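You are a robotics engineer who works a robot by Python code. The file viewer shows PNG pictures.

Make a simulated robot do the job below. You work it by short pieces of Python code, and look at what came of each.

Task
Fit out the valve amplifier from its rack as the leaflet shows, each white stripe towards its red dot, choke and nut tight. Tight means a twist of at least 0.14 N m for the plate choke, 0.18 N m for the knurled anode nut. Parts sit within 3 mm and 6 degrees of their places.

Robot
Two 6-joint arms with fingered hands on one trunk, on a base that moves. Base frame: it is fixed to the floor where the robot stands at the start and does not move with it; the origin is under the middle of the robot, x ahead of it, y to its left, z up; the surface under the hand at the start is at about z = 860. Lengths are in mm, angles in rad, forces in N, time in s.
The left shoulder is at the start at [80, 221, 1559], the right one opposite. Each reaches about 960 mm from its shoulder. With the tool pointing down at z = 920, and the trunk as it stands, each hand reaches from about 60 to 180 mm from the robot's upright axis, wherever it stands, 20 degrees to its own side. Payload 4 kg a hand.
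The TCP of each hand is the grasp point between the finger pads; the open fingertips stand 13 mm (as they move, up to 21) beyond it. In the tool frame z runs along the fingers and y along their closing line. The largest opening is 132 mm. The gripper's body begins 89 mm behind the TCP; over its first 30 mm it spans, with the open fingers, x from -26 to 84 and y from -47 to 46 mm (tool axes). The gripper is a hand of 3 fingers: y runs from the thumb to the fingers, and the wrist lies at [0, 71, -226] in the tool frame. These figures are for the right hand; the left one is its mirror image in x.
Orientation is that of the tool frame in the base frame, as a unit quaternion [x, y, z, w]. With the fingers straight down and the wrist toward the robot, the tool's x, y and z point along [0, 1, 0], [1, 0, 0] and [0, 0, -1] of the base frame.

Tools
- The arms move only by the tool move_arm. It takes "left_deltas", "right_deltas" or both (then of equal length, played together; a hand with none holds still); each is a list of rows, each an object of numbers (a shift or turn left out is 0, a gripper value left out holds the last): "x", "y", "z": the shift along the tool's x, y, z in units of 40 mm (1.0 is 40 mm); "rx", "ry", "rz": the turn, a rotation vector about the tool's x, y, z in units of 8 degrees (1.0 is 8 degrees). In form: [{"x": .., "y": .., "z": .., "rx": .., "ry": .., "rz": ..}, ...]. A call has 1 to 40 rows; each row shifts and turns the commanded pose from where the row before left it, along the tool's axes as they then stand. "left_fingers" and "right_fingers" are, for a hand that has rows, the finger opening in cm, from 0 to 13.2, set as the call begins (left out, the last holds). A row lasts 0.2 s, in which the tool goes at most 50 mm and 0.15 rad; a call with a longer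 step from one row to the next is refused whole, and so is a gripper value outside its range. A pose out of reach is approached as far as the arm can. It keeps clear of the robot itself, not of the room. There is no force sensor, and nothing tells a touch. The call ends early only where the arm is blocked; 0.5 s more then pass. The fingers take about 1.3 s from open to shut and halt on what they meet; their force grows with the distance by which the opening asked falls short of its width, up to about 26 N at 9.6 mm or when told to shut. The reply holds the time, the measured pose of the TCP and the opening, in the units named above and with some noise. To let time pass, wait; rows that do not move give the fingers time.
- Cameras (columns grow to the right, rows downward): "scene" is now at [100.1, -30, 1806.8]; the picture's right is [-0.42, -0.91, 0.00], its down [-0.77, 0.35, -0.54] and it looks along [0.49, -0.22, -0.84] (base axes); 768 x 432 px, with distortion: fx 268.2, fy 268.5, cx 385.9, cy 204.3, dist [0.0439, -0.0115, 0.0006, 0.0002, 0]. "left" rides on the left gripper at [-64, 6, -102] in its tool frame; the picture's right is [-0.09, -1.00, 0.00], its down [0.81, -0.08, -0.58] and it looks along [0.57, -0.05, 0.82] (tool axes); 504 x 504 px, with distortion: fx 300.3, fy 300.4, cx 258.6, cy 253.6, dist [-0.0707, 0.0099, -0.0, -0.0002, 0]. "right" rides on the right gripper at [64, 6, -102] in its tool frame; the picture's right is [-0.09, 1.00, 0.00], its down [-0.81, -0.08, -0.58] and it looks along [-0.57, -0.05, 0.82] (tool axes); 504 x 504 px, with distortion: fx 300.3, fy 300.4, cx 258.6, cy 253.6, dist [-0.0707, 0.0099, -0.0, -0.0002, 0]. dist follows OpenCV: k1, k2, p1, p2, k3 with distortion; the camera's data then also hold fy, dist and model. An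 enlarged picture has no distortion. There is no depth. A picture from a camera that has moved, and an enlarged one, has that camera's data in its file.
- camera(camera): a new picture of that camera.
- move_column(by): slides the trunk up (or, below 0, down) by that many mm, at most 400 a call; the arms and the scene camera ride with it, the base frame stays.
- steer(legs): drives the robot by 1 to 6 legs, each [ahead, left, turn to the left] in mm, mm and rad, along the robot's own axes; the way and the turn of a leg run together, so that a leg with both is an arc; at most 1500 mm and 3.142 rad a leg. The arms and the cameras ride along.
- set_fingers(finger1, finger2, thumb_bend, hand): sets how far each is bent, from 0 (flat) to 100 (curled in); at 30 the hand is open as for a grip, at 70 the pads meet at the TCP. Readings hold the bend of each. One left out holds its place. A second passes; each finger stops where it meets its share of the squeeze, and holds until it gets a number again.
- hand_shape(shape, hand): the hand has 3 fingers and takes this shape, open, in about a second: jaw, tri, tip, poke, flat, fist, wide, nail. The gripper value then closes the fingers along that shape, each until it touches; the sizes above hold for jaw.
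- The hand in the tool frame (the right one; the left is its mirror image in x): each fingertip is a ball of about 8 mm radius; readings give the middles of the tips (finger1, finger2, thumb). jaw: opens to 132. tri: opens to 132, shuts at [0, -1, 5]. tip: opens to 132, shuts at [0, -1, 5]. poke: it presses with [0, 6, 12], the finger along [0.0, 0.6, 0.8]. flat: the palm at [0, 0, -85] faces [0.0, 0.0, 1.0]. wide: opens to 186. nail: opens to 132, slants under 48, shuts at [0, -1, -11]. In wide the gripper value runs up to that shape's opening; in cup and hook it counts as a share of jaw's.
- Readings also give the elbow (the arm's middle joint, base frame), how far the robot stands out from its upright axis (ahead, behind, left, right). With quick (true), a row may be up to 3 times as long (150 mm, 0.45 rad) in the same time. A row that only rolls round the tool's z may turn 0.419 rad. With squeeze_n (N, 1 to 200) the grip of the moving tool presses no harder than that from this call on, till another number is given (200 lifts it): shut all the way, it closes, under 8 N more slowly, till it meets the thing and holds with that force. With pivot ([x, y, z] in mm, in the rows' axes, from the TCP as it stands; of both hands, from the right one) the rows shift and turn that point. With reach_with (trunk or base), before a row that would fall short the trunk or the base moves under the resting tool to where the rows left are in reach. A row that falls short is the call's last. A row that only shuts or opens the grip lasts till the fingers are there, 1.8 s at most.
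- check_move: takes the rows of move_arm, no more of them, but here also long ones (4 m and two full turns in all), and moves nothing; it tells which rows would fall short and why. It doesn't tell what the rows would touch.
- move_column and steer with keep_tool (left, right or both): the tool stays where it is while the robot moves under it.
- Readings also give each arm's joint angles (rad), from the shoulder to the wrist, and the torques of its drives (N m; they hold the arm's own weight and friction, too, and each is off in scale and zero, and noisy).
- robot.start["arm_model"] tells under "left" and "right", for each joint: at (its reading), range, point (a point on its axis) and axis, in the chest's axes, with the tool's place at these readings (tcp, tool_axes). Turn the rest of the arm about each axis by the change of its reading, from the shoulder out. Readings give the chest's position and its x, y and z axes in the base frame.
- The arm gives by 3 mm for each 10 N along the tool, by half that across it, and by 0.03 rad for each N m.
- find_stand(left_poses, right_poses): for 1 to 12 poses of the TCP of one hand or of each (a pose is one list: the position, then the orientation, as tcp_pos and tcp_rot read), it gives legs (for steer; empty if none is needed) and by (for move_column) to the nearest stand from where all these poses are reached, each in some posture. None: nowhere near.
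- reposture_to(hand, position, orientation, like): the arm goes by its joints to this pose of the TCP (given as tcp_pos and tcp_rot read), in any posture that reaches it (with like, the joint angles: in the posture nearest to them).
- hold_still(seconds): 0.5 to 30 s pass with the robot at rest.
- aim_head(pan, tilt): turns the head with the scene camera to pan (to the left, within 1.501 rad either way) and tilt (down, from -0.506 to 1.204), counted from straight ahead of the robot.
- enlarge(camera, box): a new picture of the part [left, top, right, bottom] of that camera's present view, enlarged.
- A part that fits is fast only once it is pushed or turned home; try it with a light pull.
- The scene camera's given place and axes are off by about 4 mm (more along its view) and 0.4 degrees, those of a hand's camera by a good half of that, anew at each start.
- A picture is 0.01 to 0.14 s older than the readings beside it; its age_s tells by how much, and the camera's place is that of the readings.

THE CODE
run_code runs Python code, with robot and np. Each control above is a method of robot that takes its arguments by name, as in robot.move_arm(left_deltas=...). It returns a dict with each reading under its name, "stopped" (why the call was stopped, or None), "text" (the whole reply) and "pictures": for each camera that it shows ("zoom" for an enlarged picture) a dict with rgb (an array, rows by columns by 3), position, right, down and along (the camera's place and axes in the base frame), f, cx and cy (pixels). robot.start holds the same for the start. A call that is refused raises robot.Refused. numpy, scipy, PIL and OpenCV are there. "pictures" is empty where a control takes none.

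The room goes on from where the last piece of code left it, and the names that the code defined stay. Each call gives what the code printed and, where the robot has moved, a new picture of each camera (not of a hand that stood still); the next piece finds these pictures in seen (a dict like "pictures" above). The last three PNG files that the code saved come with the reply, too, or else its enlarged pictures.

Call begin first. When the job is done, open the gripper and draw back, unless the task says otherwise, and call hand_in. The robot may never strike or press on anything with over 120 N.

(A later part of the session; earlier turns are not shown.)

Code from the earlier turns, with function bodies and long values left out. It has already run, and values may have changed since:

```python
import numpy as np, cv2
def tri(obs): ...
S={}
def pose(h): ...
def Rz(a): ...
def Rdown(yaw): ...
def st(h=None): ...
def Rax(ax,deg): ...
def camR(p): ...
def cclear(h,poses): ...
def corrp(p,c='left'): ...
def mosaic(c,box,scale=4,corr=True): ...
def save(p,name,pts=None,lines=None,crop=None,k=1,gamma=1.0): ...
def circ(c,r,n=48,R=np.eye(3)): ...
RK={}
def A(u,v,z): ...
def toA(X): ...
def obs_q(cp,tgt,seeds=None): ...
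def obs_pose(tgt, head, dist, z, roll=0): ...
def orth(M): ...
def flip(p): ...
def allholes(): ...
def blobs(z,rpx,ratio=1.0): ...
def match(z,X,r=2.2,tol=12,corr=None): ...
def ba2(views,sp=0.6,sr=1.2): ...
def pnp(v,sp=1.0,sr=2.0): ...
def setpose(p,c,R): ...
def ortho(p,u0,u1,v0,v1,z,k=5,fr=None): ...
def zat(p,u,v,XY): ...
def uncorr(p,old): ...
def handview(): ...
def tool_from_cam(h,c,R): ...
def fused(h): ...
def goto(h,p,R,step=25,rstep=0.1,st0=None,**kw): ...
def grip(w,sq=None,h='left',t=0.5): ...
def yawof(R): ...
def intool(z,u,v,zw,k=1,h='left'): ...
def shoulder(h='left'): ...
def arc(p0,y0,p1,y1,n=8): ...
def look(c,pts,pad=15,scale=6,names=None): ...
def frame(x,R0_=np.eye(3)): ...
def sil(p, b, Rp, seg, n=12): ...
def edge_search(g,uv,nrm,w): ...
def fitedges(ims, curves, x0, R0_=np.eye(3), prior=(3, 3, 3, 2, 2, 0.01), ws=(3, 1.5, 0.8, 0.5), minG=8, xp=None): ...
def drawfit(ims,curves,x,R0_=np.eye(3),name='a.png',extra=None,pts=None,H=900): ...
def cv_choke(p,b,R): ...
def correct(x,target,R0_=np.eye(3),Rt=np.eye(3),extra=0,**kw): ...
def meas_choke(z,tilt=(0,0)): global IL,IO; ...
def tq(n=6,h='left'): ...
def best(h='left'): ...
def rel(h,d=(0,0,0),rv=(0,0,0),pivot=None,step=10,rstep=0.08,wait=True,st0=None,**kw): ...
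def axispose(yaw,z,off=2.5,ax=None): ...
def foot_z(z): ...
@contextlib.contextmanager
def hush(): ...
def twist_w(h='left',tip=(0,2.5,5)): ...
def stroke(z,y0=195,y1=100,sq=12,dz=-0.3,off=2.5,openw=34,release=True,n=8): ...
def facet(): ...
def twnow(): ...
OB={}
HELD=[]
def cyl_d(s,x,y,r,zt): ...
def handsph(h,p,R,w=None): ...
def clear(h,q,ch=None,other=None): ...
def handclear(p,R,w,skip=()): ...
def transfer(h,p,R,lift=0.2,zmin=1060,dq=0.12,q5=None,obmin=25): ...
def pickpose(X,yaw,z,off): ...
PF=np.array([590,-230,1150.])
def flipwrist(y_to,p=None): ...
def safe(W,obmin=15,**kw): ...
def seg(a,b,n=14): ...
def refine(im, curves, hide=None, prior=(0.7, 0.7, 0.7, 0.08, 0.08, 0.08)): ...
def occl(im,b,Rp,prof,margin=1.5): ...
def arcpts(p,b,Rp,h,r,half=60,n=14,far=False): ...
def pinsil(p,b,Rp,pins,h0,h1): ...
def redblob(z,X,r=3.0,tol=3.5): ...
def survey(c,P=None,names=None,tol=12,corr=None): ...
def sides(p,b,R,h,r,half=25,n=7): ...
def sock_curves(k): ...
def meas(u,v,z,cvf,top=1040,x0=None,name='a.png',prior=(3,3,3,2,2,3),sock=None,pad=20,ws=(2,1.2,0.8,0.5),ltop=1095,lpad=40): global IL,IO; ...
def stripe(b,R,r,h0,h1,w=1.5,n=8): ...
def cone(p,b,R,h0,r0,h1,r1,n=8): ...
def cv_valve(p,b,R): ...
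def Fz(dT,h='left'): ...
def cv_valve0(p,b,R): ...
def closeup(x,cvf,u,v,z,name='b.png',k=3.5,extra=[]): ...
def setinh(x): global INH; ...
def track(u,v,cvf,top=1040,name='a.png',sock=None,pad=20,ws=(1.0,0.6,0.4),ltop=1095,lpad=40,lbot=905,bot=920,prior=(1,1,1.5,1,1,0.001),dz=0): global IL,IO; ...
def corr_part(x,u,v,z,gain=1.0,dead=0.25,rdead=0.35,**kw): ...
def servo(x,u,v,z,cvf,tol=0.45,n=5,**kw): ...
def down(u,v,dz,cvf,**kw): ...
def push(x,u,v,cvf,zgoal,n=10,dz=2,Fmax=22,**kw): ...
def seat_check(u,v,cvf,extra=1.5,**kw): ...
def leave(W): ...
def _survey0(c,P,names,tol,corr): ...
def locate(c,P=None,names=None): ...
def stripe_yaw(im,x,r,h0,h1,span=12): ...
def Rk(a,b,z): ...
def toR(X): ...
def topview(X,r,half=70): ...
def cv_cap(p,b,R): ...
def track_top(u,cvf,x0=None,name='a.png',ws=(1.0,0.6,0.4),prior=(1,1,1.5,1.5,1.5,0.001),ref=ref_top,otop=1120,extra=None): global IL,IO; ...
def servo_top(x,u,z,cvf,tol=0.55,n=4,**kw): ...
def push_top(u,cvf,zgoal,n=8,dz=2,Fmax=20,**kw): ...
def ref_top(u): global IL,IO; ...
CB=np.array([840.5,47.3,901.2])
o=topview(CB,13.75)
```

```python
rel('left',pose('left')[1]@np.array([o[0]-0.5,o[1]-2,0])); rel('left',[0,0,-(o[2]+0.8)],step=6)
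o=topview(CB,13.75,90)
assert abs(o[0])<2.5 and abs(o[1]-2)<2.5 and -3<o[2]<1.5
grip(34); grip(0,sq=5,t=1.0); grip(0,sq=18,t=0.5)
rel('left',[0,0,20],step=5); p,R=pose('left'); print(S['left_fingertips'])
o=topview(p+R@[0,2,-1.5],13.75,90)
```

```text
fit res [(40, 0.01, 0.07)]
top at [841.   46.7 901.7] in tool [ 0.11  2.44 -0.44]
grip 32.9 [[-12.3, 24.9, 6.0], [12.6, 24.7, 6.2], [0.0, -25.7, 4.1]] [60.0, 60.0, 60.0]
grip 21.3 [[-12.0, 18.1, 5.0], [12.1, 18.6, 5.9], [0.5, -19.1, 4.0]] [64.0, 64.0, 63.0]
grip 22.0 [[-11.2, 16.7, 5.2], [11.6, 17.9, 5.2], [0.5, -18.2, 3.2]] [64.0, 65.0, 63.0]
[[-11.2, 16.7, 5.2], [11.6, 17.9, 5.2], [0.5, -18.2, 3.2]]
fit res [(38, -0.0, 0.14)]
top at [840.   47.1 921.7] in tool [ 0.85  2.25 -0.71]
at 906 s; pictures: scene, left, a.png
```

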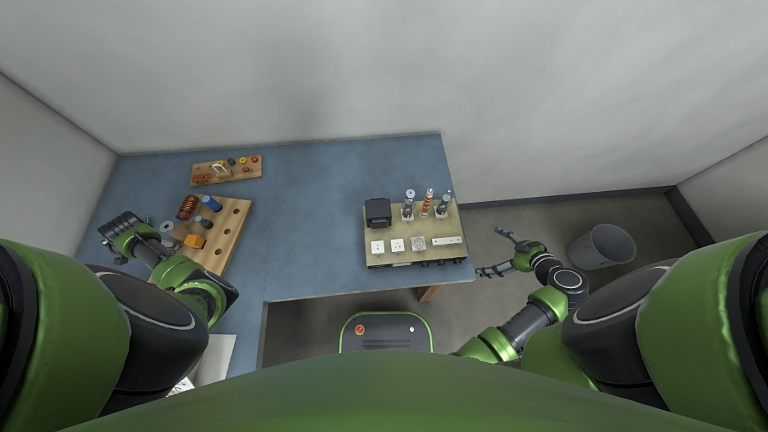

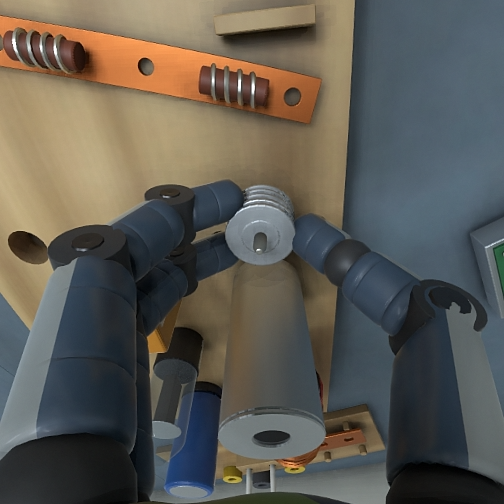

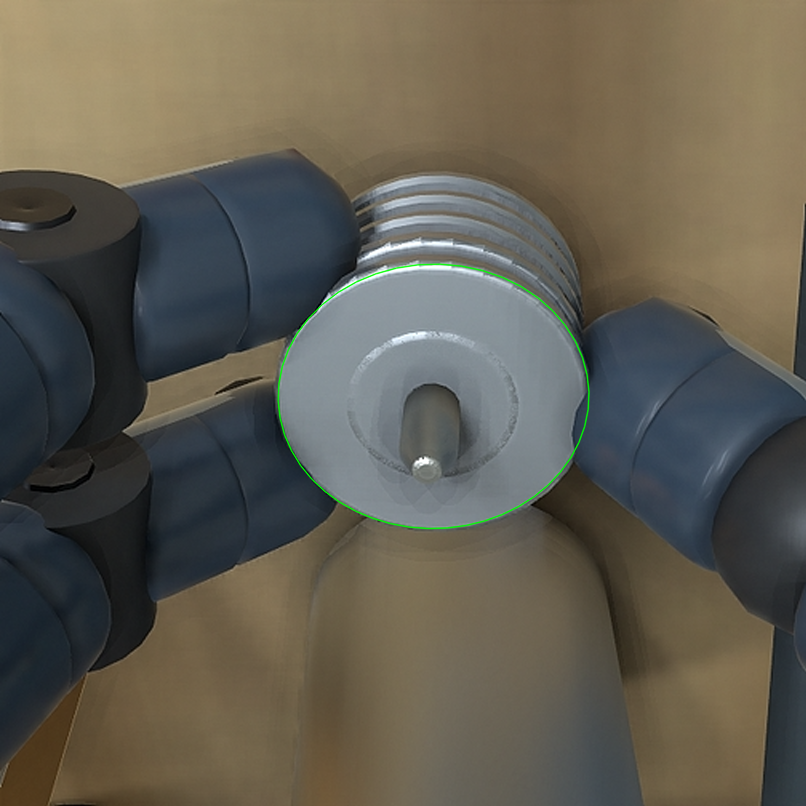

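```python
HELD[:]=[(0,2,6,14)]
p,R=pose('left')
leave([(p+[0,0,95],R)])
safe([(np.array([740,-10,1100.]),Rdown(205)),(PF,Rdown(207)),(np.array([420,-380,1160.]),Rdown(170)),(A(60,-20,1155),Rdown(145))])
safe([pickpose(A(60,0,0),148,1104,2.0)],obmin=4,step=12); st('left')
xk=track_top(60,cv_cap,x0=np.r_[A(60,0,1085.5),0,0,0],ws=(3,2,1.2,0.6,0.4),prior=(3,3,3,3,3,0.001),ref=ref_top)
```

```text
{'leaf': 89, 'wall': 300, 'z': 1015, 'arm': 132, 'heldz': 1017, 'ob': 36, 'err': np.float64(0.0), 'margin': 0.11}
{'leaf': 373, 'wall': 330, 'z': 1082, 'arm': 140, 'heldz': 1084, 'ob': 7, 'err': np.float64(0.0), 'margin': 0.41}
left p [ 207.5 -616.5 1106.2] y [-0.848  0.53   0.002] z [-0.003 -0.002 -1.   ] w 20.1 q [-0.887, 0.546, 0.0, 1.351, -0.648, -1.606, -2.037]
base [46.4, -99.1, -0.897] chest [45.3, -102.9, 1559.0] t 918.2 stopped None
fit res [(4, 0.06, 0.01), (4, -0.05, 0.02), (16, -0.0, 0.04), (37, 0.01, 0.12), (11, 0.02, 0.09), (5, -0.0, 0.02), (6, -0.05, 0.01)]

part [  -1.93    1.56 1086.47] rot [-0.57 -1.1   0.  ] | vs predicted [ 2.48  0.2   0.97 -0.57 -1.1 ] ref [-0.1 -0.1 -0. ] [ 0.2 -0.3  1. ]
at 918 s; pictures: scene, left, a.png
```

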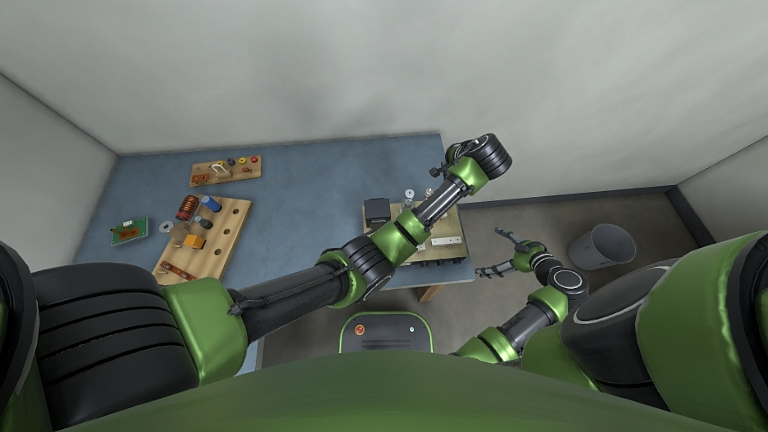

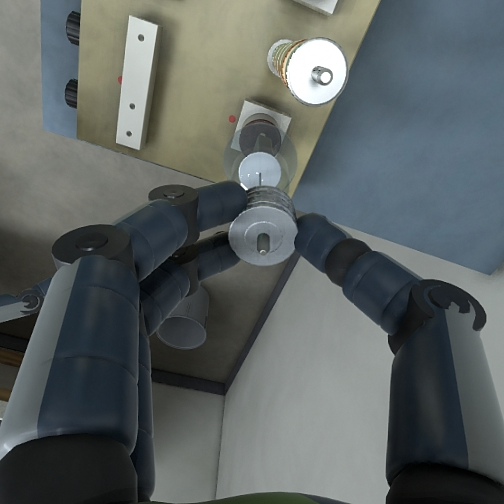

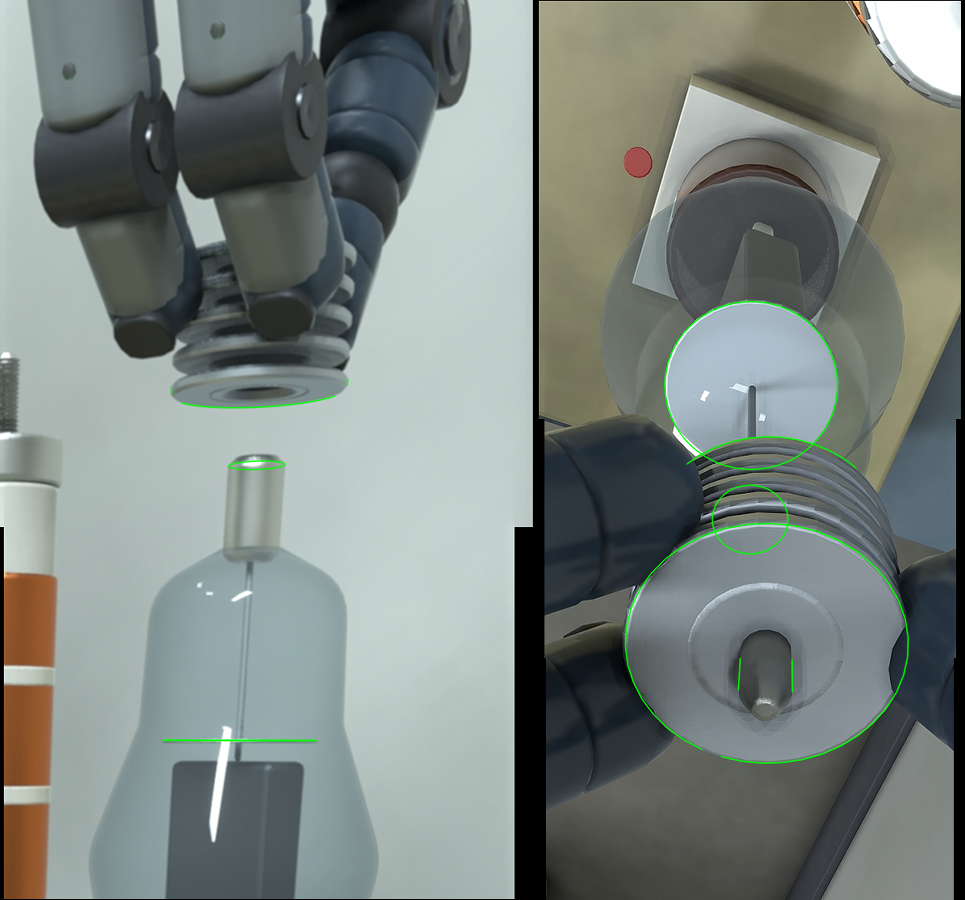

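```python
xk=servo_top(xk,60,1079,cv_cap,ref=ref_top); T0=tq()
assert np.linalg.norm((toA(xk[:3])-[60,0,0])[:2])<0.9
xk=push_top(60,cv_cap,1060,n=1,dz=5.5,ref=ref_top)
assert xk[2]<1075
xk=push_top(60,cv_cap,1060,n=8,dz=2.3,Fmax=9,ref=ref_top,ws=(1.4,0.8,0.4))
```

```text
part [  -0.95    0.52 1078.89] rot [-0.11 -0.41 -0.03] | vs predicted [ 0.13  0.09  0.32 -0.09 -0.24] ref [-0.1 -0.  -0. ] [ 0.2 -0.1  0.6]
part [   0.13    0.51 1079.02] rot [ 0.05 -0.22  0.01] | vs predicted [-0.11  0.01 -0.09  0.15  0.22] ref [-0.2 -0.1 -0. ] [ 0.5 -0.1  0.5]
part [   0.12    0.06 1073.31] rot [ 0.07 -0.58  0.  ] | vs predicted [ 0.16 -0.02  0.03  0.03 -0.41] ref [-0.1 -0.  -0. ] [ 0.8 -0.1  0.6]
   tcp z 1092.1 F [-0.4  0.1  0. ] None [[-12.7, 16.3, 5.3], [11.6, 17.9, 5.2], [0.0, -18.9, 4.2]]
part [  -0.01   -0.07 1071.39] rot [-0.2  -0.36 -0.  ] | vs predicted [ 0.05 -0.06  0.06 -0.27  0.01] ref [ 0. -0.  0.] [ 1.6 -0.1  0.5]
   tcp z 1089.4 F [-0.4  0.4 -0. ] None [[-12.7, 16.3, 5.3], [11.6, 17.9, 5.2], [0.0, -18.9, 4.2]]
part [   0.14   -0.04 1069.26] rot [-0.03 -0.15  0.03] | vs predicted [-0.21 -0.11 -0.4   0.18  0.2 ] ref [ 0.  -0.1  0. ] [ 1.9 -0.4  0.9]
   tcp z 1087.6 F [-0.2 -0.   0.2] None [[-12.7, 16.3, 5.3], [11.6, 17.9, 5.2], [0.0, -18.9, 4.2]]
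part [   0.17    0.19 1067.13] rot [ 0.01 -0.21 -0.04] | vs predicted [ 0.17  0.21  0.46 -0.02 -0.09] ref [ 0. -0.  0.] [2.  0.2 0.2]
   tcp z 1085.3 F [0.1 0.1 0.1] None [[-12.7, 16.3, 5.3], [11.6, 17.9, 5.2], [0.0, -18.9, 4.2]]
part [  -0.08    0.32 1065.6 ] rot [ 0.04 -0.08  0.01] | vs predicted [-0.15 -0.14 -0.32  0.07  0.13] ref [ 0.1 -0.   0. ] [ 1.7 -0.   0.7]
   tcp z 1084.6 F [ 0.2 -0.1 -0.2] None [[-12.7, 16.3, 5.3], [11.6, 17.9, 5.2], [0.0, -18.9, 4.2]]
part [  -0.08    0.45 1065.48] rot [-0.01 -0.36  0.02] | vs predicted [ 0.2   0.26  0.78  0.09 -0.28] ref [0.1 0.2 0. ] [1.7 0.2 0.2]
   tcp z 1084.0 F [-0.1 -0.3 -4.1] None [[-12.7, 16.3, 5.3], [11.6, 17.9, 5.2], [0.0, -18.9, 4.2]]
part [  -0.      0.47 1065.45] rot [-0.01 -0.59  0.  ] | vs predicted [ 0.08 -0.07  0.14  0.31 -0.32] ref [ 0.1  0.7 -0. ] [2.3 0.9 0.1]
   tcp z 1083.6 F [-0.9 -0.  -7.5] None [[-12.7, 16.3, 5.3], [12.1, 15.7, 5.0], [0.0, -18.9, 4.2]]
part [   0.07    0.49 1065.43] rot [-0.11 -0.56 -0.  ] | vs predicted [ 0.12  0.05  0.47  0.05 -0.01] ref [ 0.2  0.8 -0. ] [2.2 1.5 0.1]
   tcp z 1084.0 F [ -1.6  -0.9 -11.3] None [[-12.7, 16.3, 5.3], [12.1, 15.7, 5.0], [0.0, -18.9, 4.2]]
at 950 s; pictures: scene, left, a.png
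```

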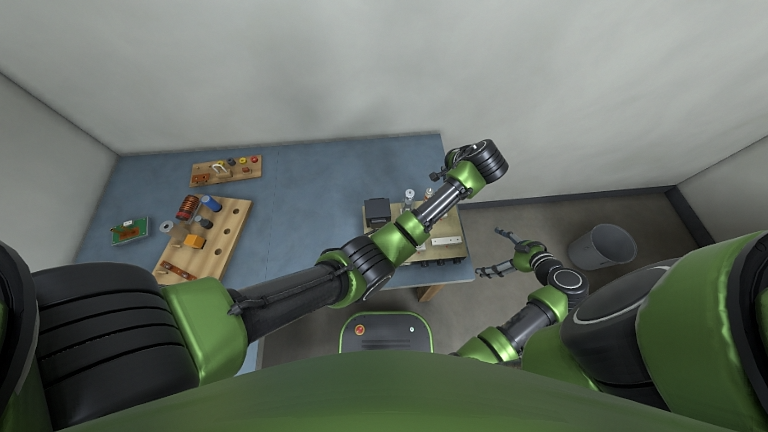

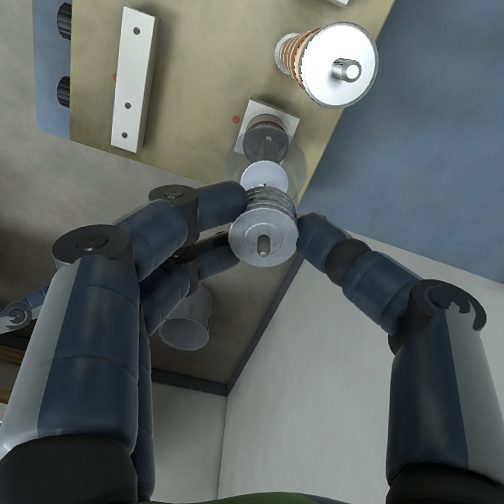

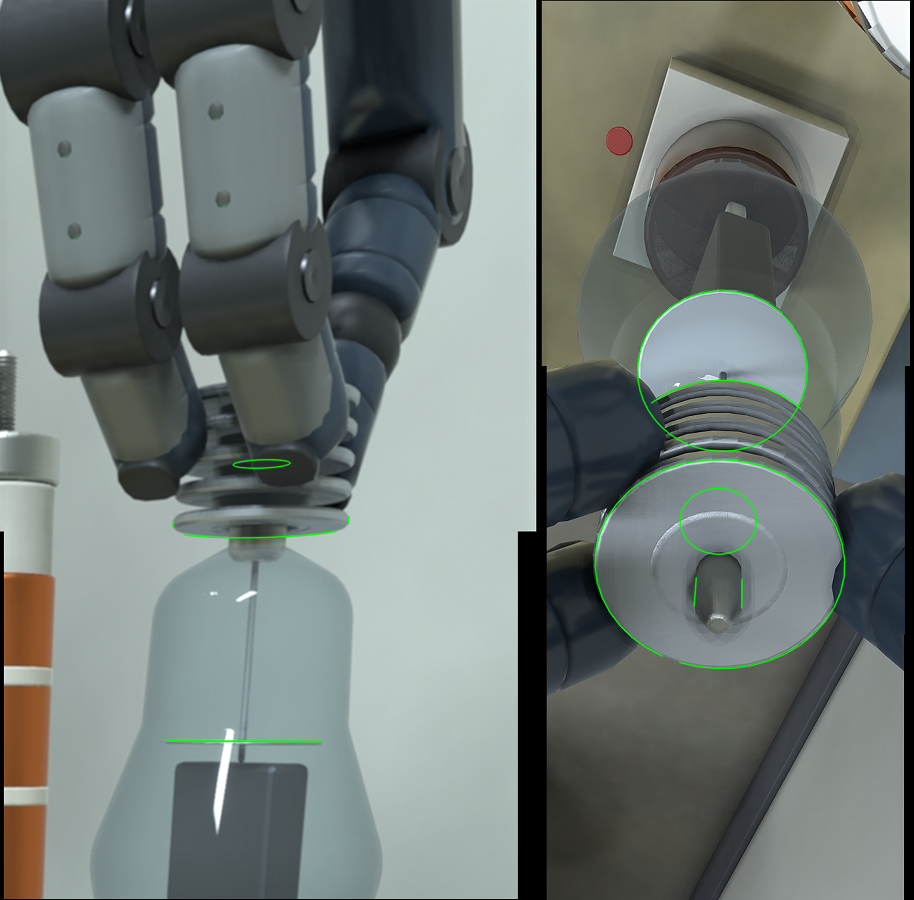

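```python
for i in range(6):
    rel('left',[0,0,1.5],step=2); F=Fz(tq(3)-T0)
    if F[2]>-0.5: break
print(F.round(1)); grip(46); HELD[:]=[]; OB['k2']=(*A(60,0,0)[:2],14,1097)
p,R=pose('left'); leave([(p+[0,0,50],R)])
safe([(A(-25,0,1160),Rdown(140))],left_fingers=9)
IL=look('left',[A(-60,0,1060),A(60,0,1100)],pad=35,scale=5); IO=look('right',[A(-60,0,1055),A(-60,0,1100),A(60,0,1055),A(60,0,1100)],pad=22,scale=6)
drawfit([IO,IL],lambda p,b,R:[circ(A(-60,0,1085.5),13.75),circ(A(60,0,1085.5),13.75),circ(A(0,0,1085.7),11)],np.zeros(6),pts=[A(-60,0,1095.5),A(60,0,1095.5),A(0,0,1101)],H=1000)
```

```text
[-0.1  0.1 -0.1]
grip 45.8 [[-12.1, 31.8, 4.3], [12.1, 31.2, 5.2], [0.0, -32.9, 3.9]] [56.0, 56.0, 56.0]
{'leaf': 331, 'wall': 329, 'z': 1125, 'arm': 149, 'ob': 37, 'err': np.float64(0.0), 'margin': 0.32}
locate left 4 ['coil', 'd_v2'] err 0.23 [-0.7  0.   0.1  0.6  1.7  0.2]
locate right 12 ['coil', 'd_cap', 'd_coil', 'd_relay', 'd_small', 'd_v1', 'd_v2', 'relay'] err 0.10 [-1.2 -0.4  0.2  0.5  1.   0.7]
at 967 s; pictures: scene, left, a.png
```

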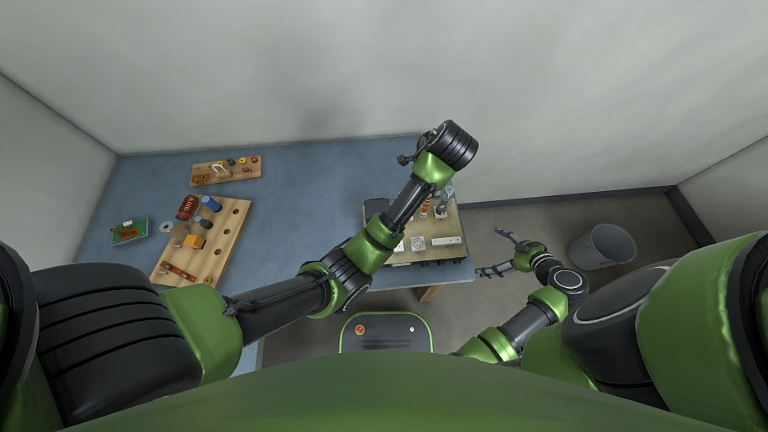

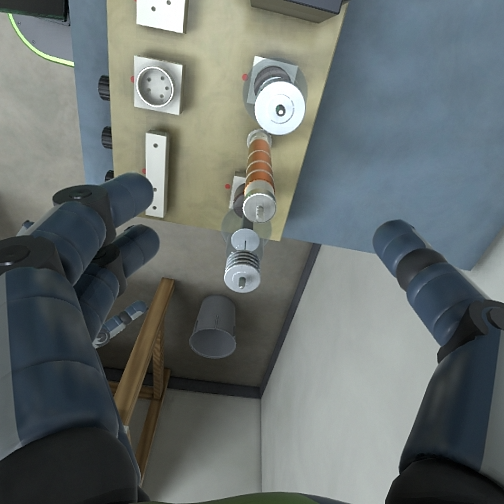

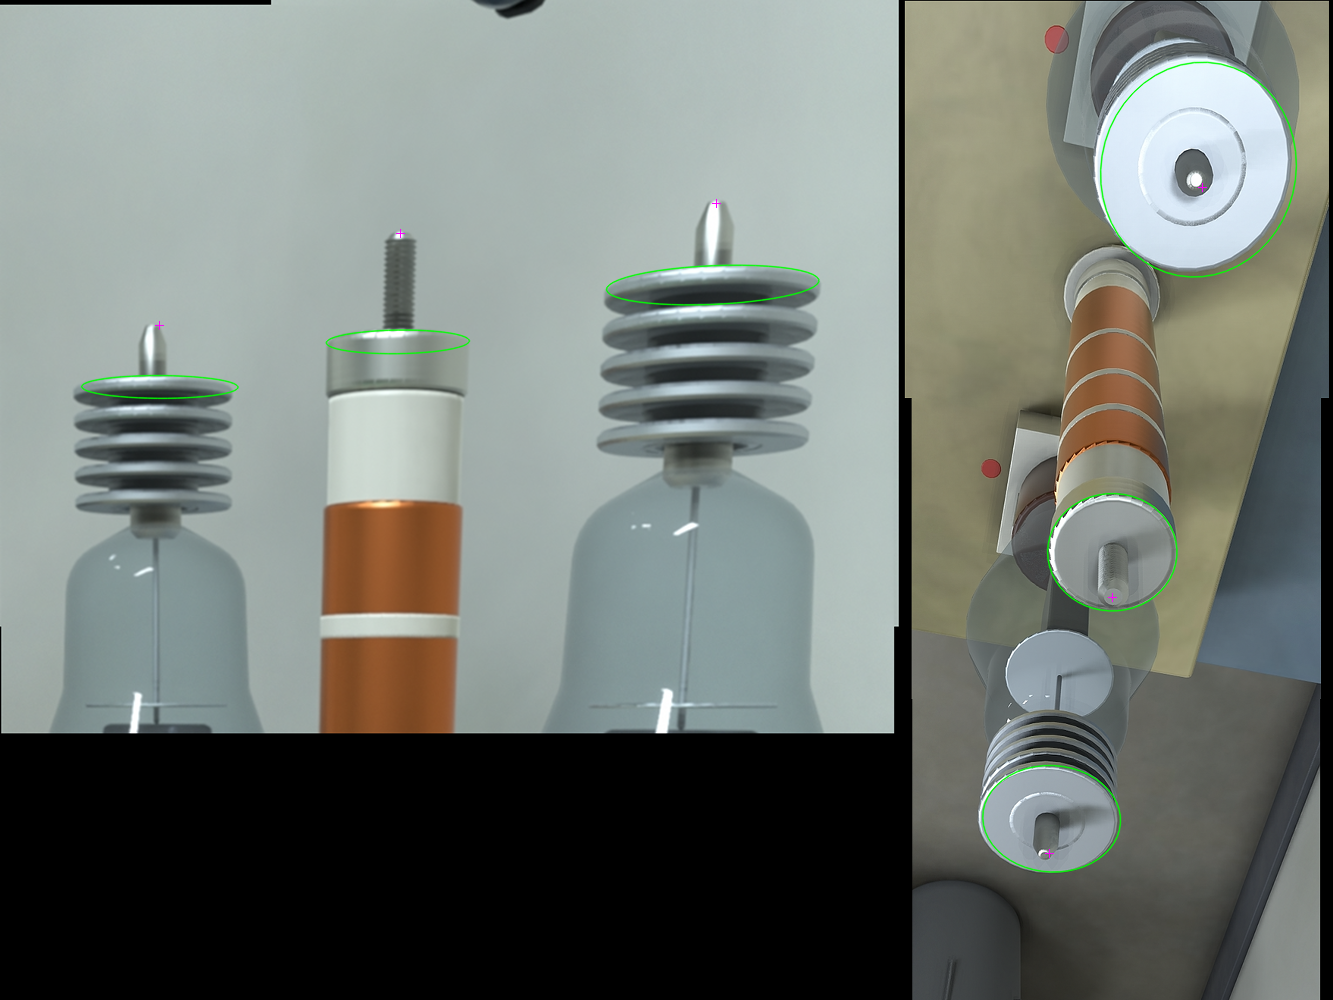

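```python
SD=RK['s2']-RK['s0']; SD[2]=0; SD/=np.linalg.norm(SD); SH=np.degrees(np.arctan2(SD[1],SD[0])); print(SH)
SC=RK['s1'].copy(); RS=SC-34*SD
safe([(np.array([420,-380,1160.]),Rdown(170)),(PF,Rdown(212)),(np.array([730,40,1040.]),Rdown(215)),(np.r_[RS[:2],960],Rdown(215))],left_fingers=7)
MS1=mosaic('left',[130,60,470,300],5); save(MS1,'a.png',pts=[RK['s0'],RK['s1'],RK['s2']],k=0.8)
safe([(np.r_[RS[:2],950],Rdown(SH+270))]); st('left')
MS2=mosaic('left',[170,80,350,330],5); save(MS2,'b.png',pts=[RK['s0'],RK['s1'],RK['s2']],k=0.8)
```

```text
13.167066841462564
{'leaf': 62, 'wall': 319, 'z': 938, 'arm': 162, 'ob': 48, 'err': np.float64(0.0), 'margin': 0.08}
{'leaf': 66, 'wall': 316, 'z': 928, 'arm': 282, 'ob': 32, 'err': np.float64(0.0), 'margin': 0.32}
left p [738.   72.2 950.8] y [ 0.229 -0.974  0.004] z [ 0.002 -0.004 -1.   ] w 69.7 q [0.955, 0.291, 0.0, 1.297, -0.688, -1.691, -1.447]
base [46.4, -99.1, -0.897] chest [47.3, -99.9, 1559.9] t 977.9 stopped None
at 978 s; pictures: scene, left, a.png, b.png
```

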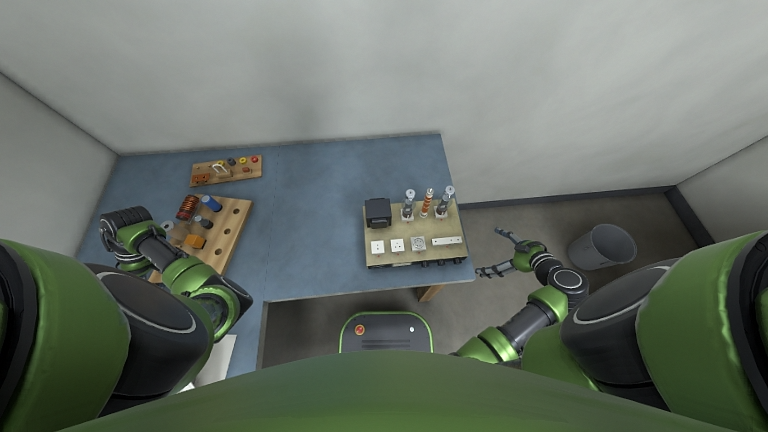

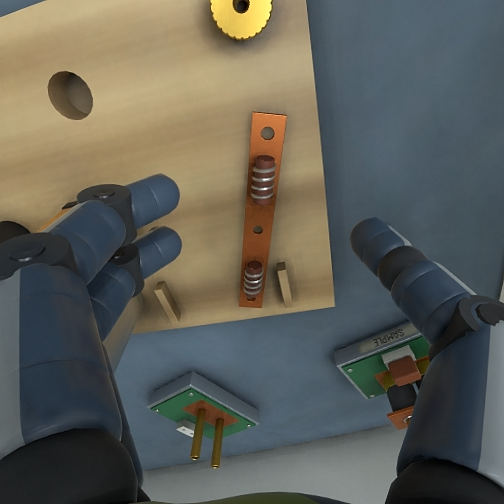

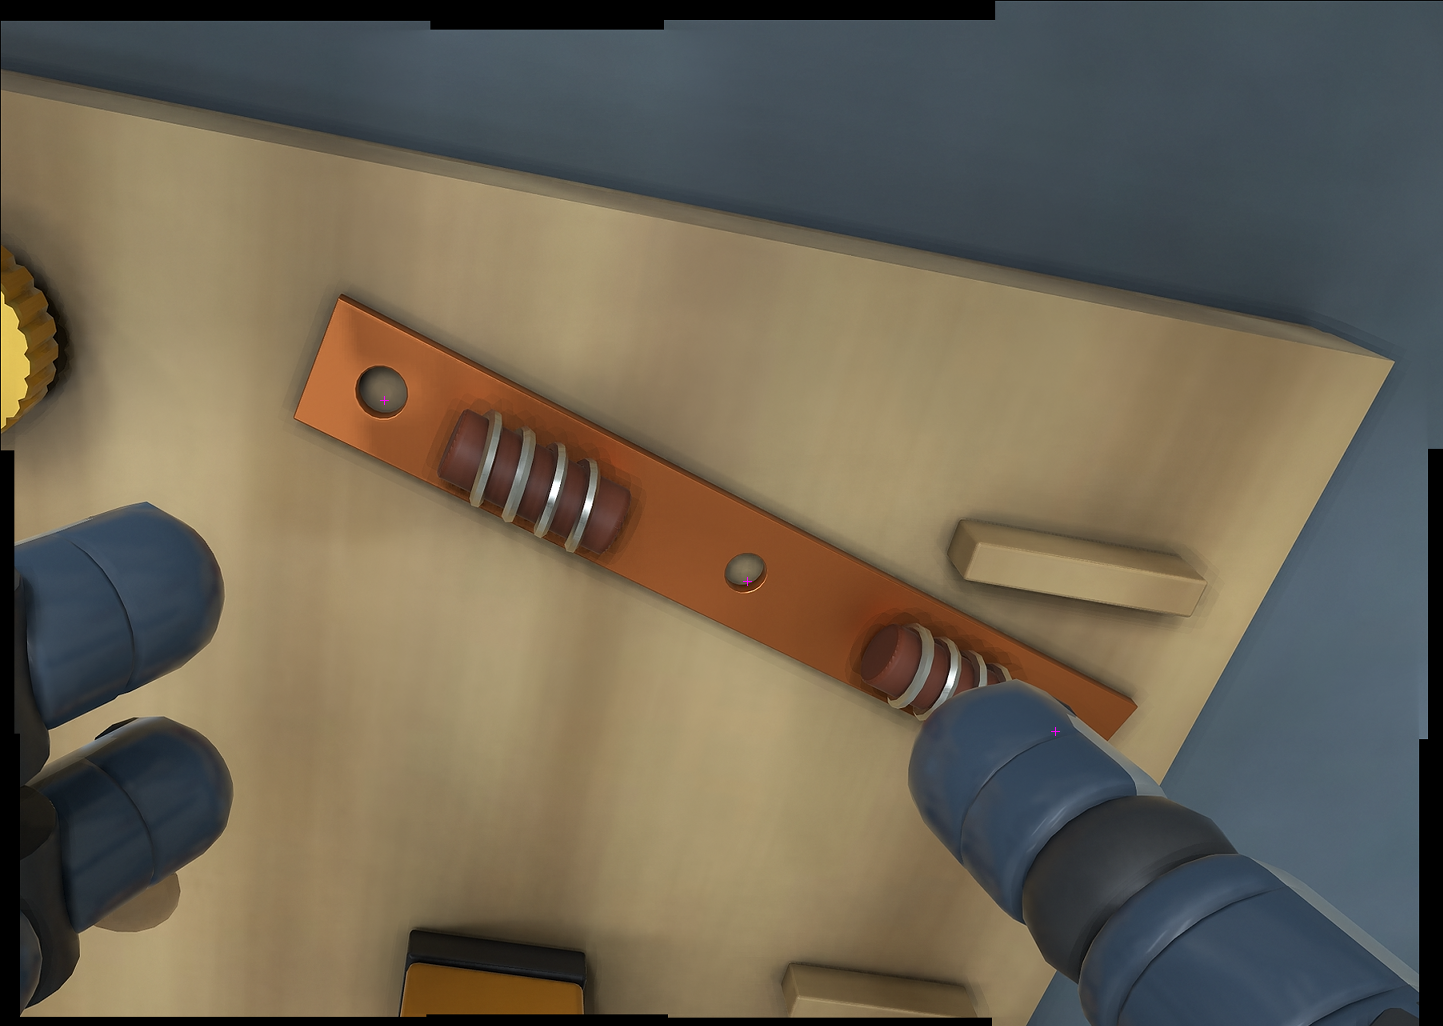

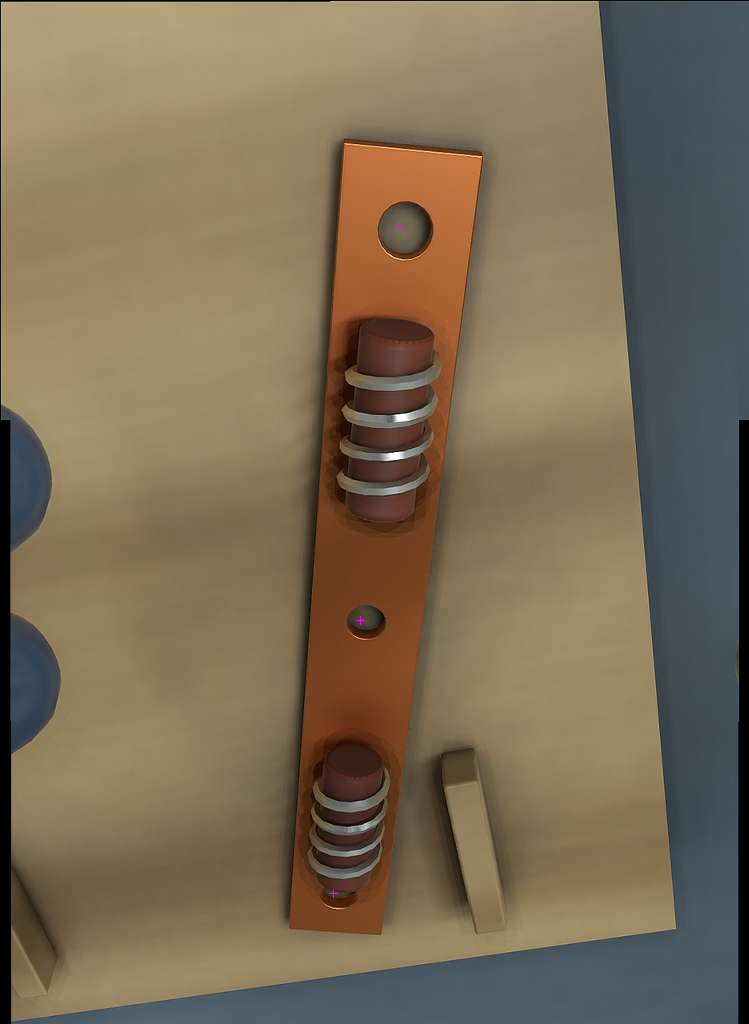

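```python
for n,a_,b_ in (('s0',(382,392),(405,230)),('s1',(745,572),(366,622)),('rend',(878,655),(353,761)),('board',(1394,362),(676,928)),('c1',(294,417),(345,143)),('c2',(340,299),(482,156))):
    X,e=tri([(MS1,a_[0]/0.8,a_[1]/0.8),(MS2,b_[0]/0.8,b_[1]/0.8)]); print(n,X.round(1),e,round((X-SC)@SD,1)); RK['n_'+n]=X
def strap_curves(p,b,R,near_only=False):
    P_=lambda u,v,h=0:b+R@[u,v,h]
    return [seg(P_(-68,s*8.5),P_(68,s*8.5),30) for s in(1,-1)]+[circ(P_(u,0),r,20,R)[:-1] for u,r in((-60,3.5),(0,3.1))]
Rs=Rz(SH); x=fitedges([MS2],strap_curves,np.r_[RK['n_s1'],0,0,0],Rs,prior=(2,2,1,.01,.01,2),ws=(1.5,0.8,0.4)); print(x)
b,R=frame(x,Rs); Rc=R@Rax([0,1,0],90)
save(MS2,'b.png',k=0.9,lines=strap_curves(MS2,b,R)+[circ(b+R@[u,0,4.5],4.5,24,Rc) for u in(-49,-23,23,49)])
```

```text
s0 [716.1  66.8 887.5] [0.48, 0.48] -60.1
s1 [773.4  80.3 887.8] [0.48, 0.48] -1.2
rend [795.3  85.3 894.7] [0.33, 0.33] 21.3
board [821.7 159.2 884.3] [0.28, 0.28] 63.8
c1 [708.6  56.3 887.9] [0.5, 0.5] -69.8
c2 [704.8  73.1 887.3] [0.43, 0.43] -69.7
fit res [(30, 0.13, 0.06), (25, -0.29, 0.2), (20, -0.14, 0.1), (20, 0.03, 0.14)]
[775.195  80.777 885.631  -0.      0.001   0.252]
at 978 s; pictures: b.png
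```

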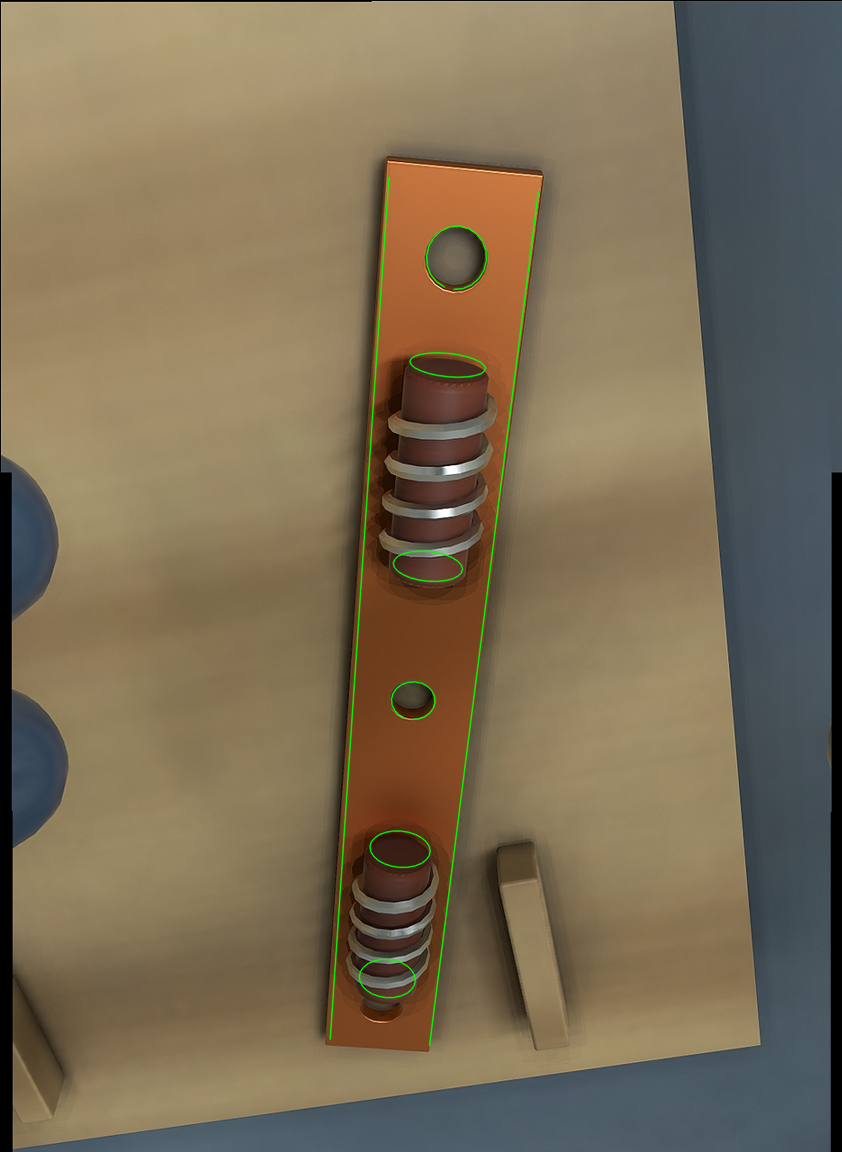

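```python
def strap_curves(p,b,R):
    P_=lambda u,v,h=0:b+R@[u,v,h]
    return [seg(P_(-68,s*9),P_(68,s*9),30) for s in(1,-1)]+[circ(P_(u,0),r,20,R)[:-1] for u,r in((-60,3.5),(0,3.1))]+[seg(P_(-70,-7),P_(-70,7),8)]
SH=SH+0.25; Rs=Rz(SH); SC=np.array([775.0,80.3,885.8])
def strapview(x0=None,ws=(2.5,1.2,0.6,0.4)):
    m=mosaic('left',[175,90,345,345],5); x=fitedges([m],strap_curves,np.r_[SC,0,0,0] if x0 is None else x0,Rs,prior=(2,2,1.5,.01,.01,2),ws=ws); b,R=frame(x,Rs)
    p,Rt=tool_from_cam('left',m['position'],orth(camR(m))); o=Rt.T@(b+R@[-36,0,6]-p); ang=(yawof(Rt)-(SH+x[5]+270)+180)%360-180
    print('strap',x.round(1),'resistor in tool',o.round(2),'yaw err',round(ang,2)); save(m,'a.png',k=0.7,lines=strap_curves(m,b,R)); return o,ang
goto('left',np.r_[(SC+Rs@[-36,0,0])[:2],925],Rdown(SH+270),step=12,left_fingers=2.6)
o,ang=strapview()
```

```text
fit res [(30, -0.03, 0.06), (30, 0.01, 0.04), (20, -0.17, 0.08), (20, -0.01, 0.04), (8, -0.03, 0.0)]
strap [774.6  80.1 884.6   0.   -0.   -0.1] resistor in tool [ 1.42 -1.05 34.21] yaw err 0.35
at 980 s; pictures: scene, left, a.png
```

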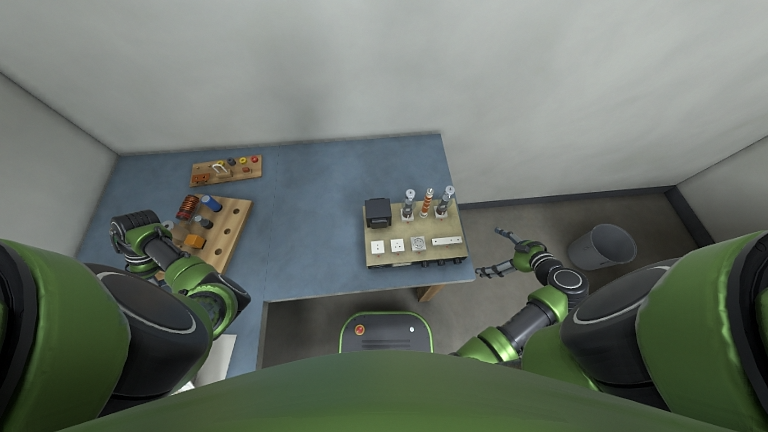

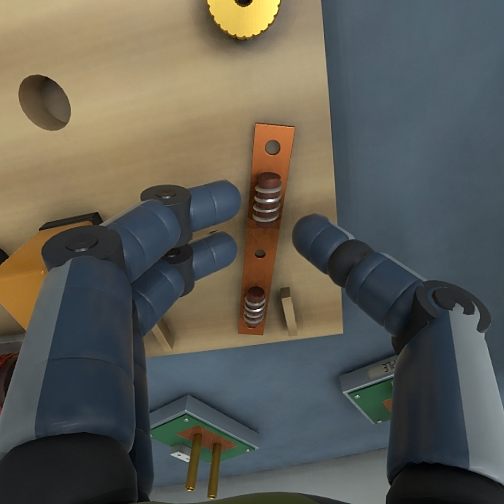

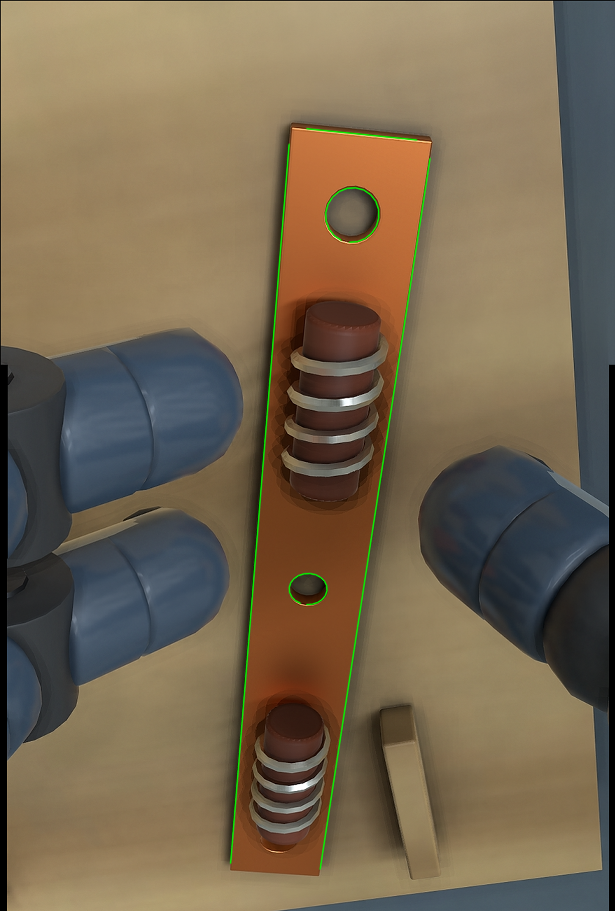

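```python
rel('left',pose('left')[1]@np.array([o[0],o[1]+0.5,0]),[0,0,-ang]); rel('left',[0,0,-22],step=6); T0=tq(5); o,ang=strapview()
for i in range(8):
    rel('left',[0,0,-1.2]); F=Fz(tq(4)-T0); print(pose('left')[0][2],F.round(1),S['left_fingertips'])
    if F[2]<-1.8: break
o,ang=strapview()
```

```text
fit res [(27, -0.02, 0.07), (27, 0.01, 0.04), (20, -0.16, 0.08), (20, -0.01, 0.04), (8, -0.03, 0.0)]
strap [775.7  80.4 884.1   0.   -0.   -0.1] resistor in tool [-1.44  0.44 11.77] yaw err -0.15
901.7 [ 0.2  0.4 -0.6] [[-12.0, 21.0, 4.9], [12.0, 21.2, 4.8], [0.4, -22.3, 4.0]]
900.9 [ 0.1 -0.1  0.1] [[-12.0, 21.0, 4.9], [12.0, 21.2, 4.8], [0.4, -22.3, 4.0]]
900.0 [0.  0.1 0.1] [[-12.0, 21.0, 4.9], [12.0, 21.2, 4.8], [0.4, -22.3, 4.0]]
897.5 [0.1 0.  0.1] [[-12.0, 21.0, 4.9], [12.0, 21.2, 4.8], [0.4, -22.3, 4.0]]
896.3 [ 0.1 -0.1  0.2] [[-12.0, 21.0, 4.9], [12.0, 21.2, 4.8], [0.4, -22.3, 4.0]]
896.6 [ 0.1 -0.1 -1.7] [[-12.0, 21.0, 4.9], [12.0, 21.2, 4.8], [0.4, -22.3, 4.0]]
895.7 [-0.  -0.1 -3.3] [[-12.0, 21.0, 4.9], [12.0, 21.2, 4.8], [0.1, -21.8, 4.0]]
fit res [(25, -0.03, 0.08), (25, 0.02, 0.02), (20, -0.13, 0.1), (20, -0.02, 0.04), (8, -0.03, 0.0)]
strap [776.   80.4 885.3   0.   -0.   -0.1] resistor in tool [-0.77 -0.06  5.31] yaw err -0.19
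at 1006 s; pictures: scene, left, a.png
```

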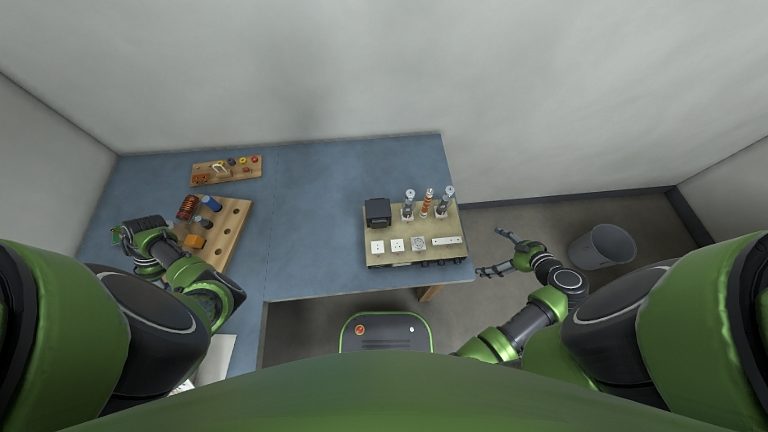

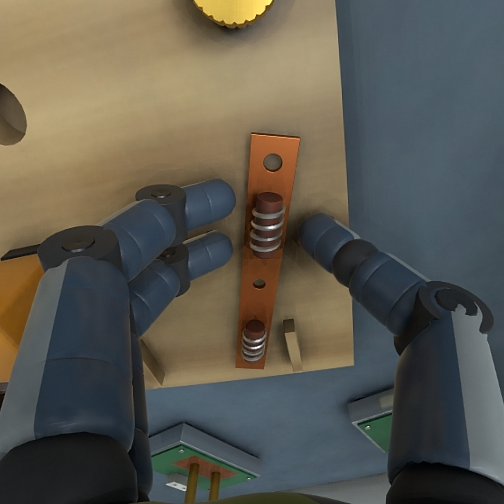

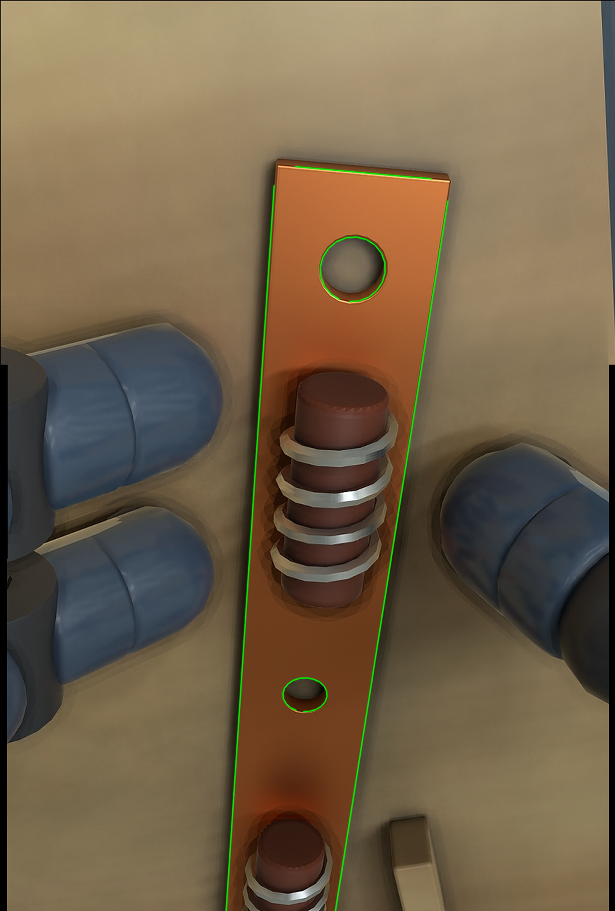

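```python
st('left')
rel('left',pose('left')[1]@np.array([-0.6,0.3,0])+[0,0,2.7]); o,ang=strapview()
assert abs(o[0])<1.6 and abs(o[1]+0.5)<1.6 and 5.5<o[2]<8.2, o
grip(17); grip(0,sq=5,t=1.2); o,ang=strapview()
```

```text
left p [741.5  72.9 895.7] y [ 0.226 -0.974 -0.001] z [-0.006 -0.001 -1.   ] w 25.8 q [0.953, 0.335, 0.0, 1.07, -0.684, -1.555, -1.335]
base [46.4, -99.1, -0.897] chest [46.8, -100.0, 1559.9] t 1004.0 stopped None
fit res [(25, -0.03, 0.08), (25, 0.01, 0.02), (20, -0.13, 0.09), (20, -0.02, 0.04), (8, -0.03, 0.0)]
strap [775.2  79.7 885.3   0.   -0.   -0.2] resistor in tool [-0.23 -0.32  6.98] yaw err -0.16
grip 16.0 [[-11.9, 17.6, 4.6], [12.0, 15.9, 4.6], [-0.2, -18.2, 4.3]] [65.0, 65.0, 65.0]
grip 7.3 [[-11.5, 12.7, 5.3], [11.9, 11.8, 5.8], [-0.9, -12.8, 3.3]] [67.0, 67.0, 68.0]
fit res [(21, -0.02, 0.07), (17, 0.01, 0.02), (20, -0.15, 0.1), (20, -0.02, 0.04), (8, -0.03, 0.0)]
strap [775.2  79.5 885.3   0.   -0.    0.2] resistor in tool [-0.46  0.12  6.98] yaw err -0.6
at 1011 s; pictures: scene, left, a.png
```

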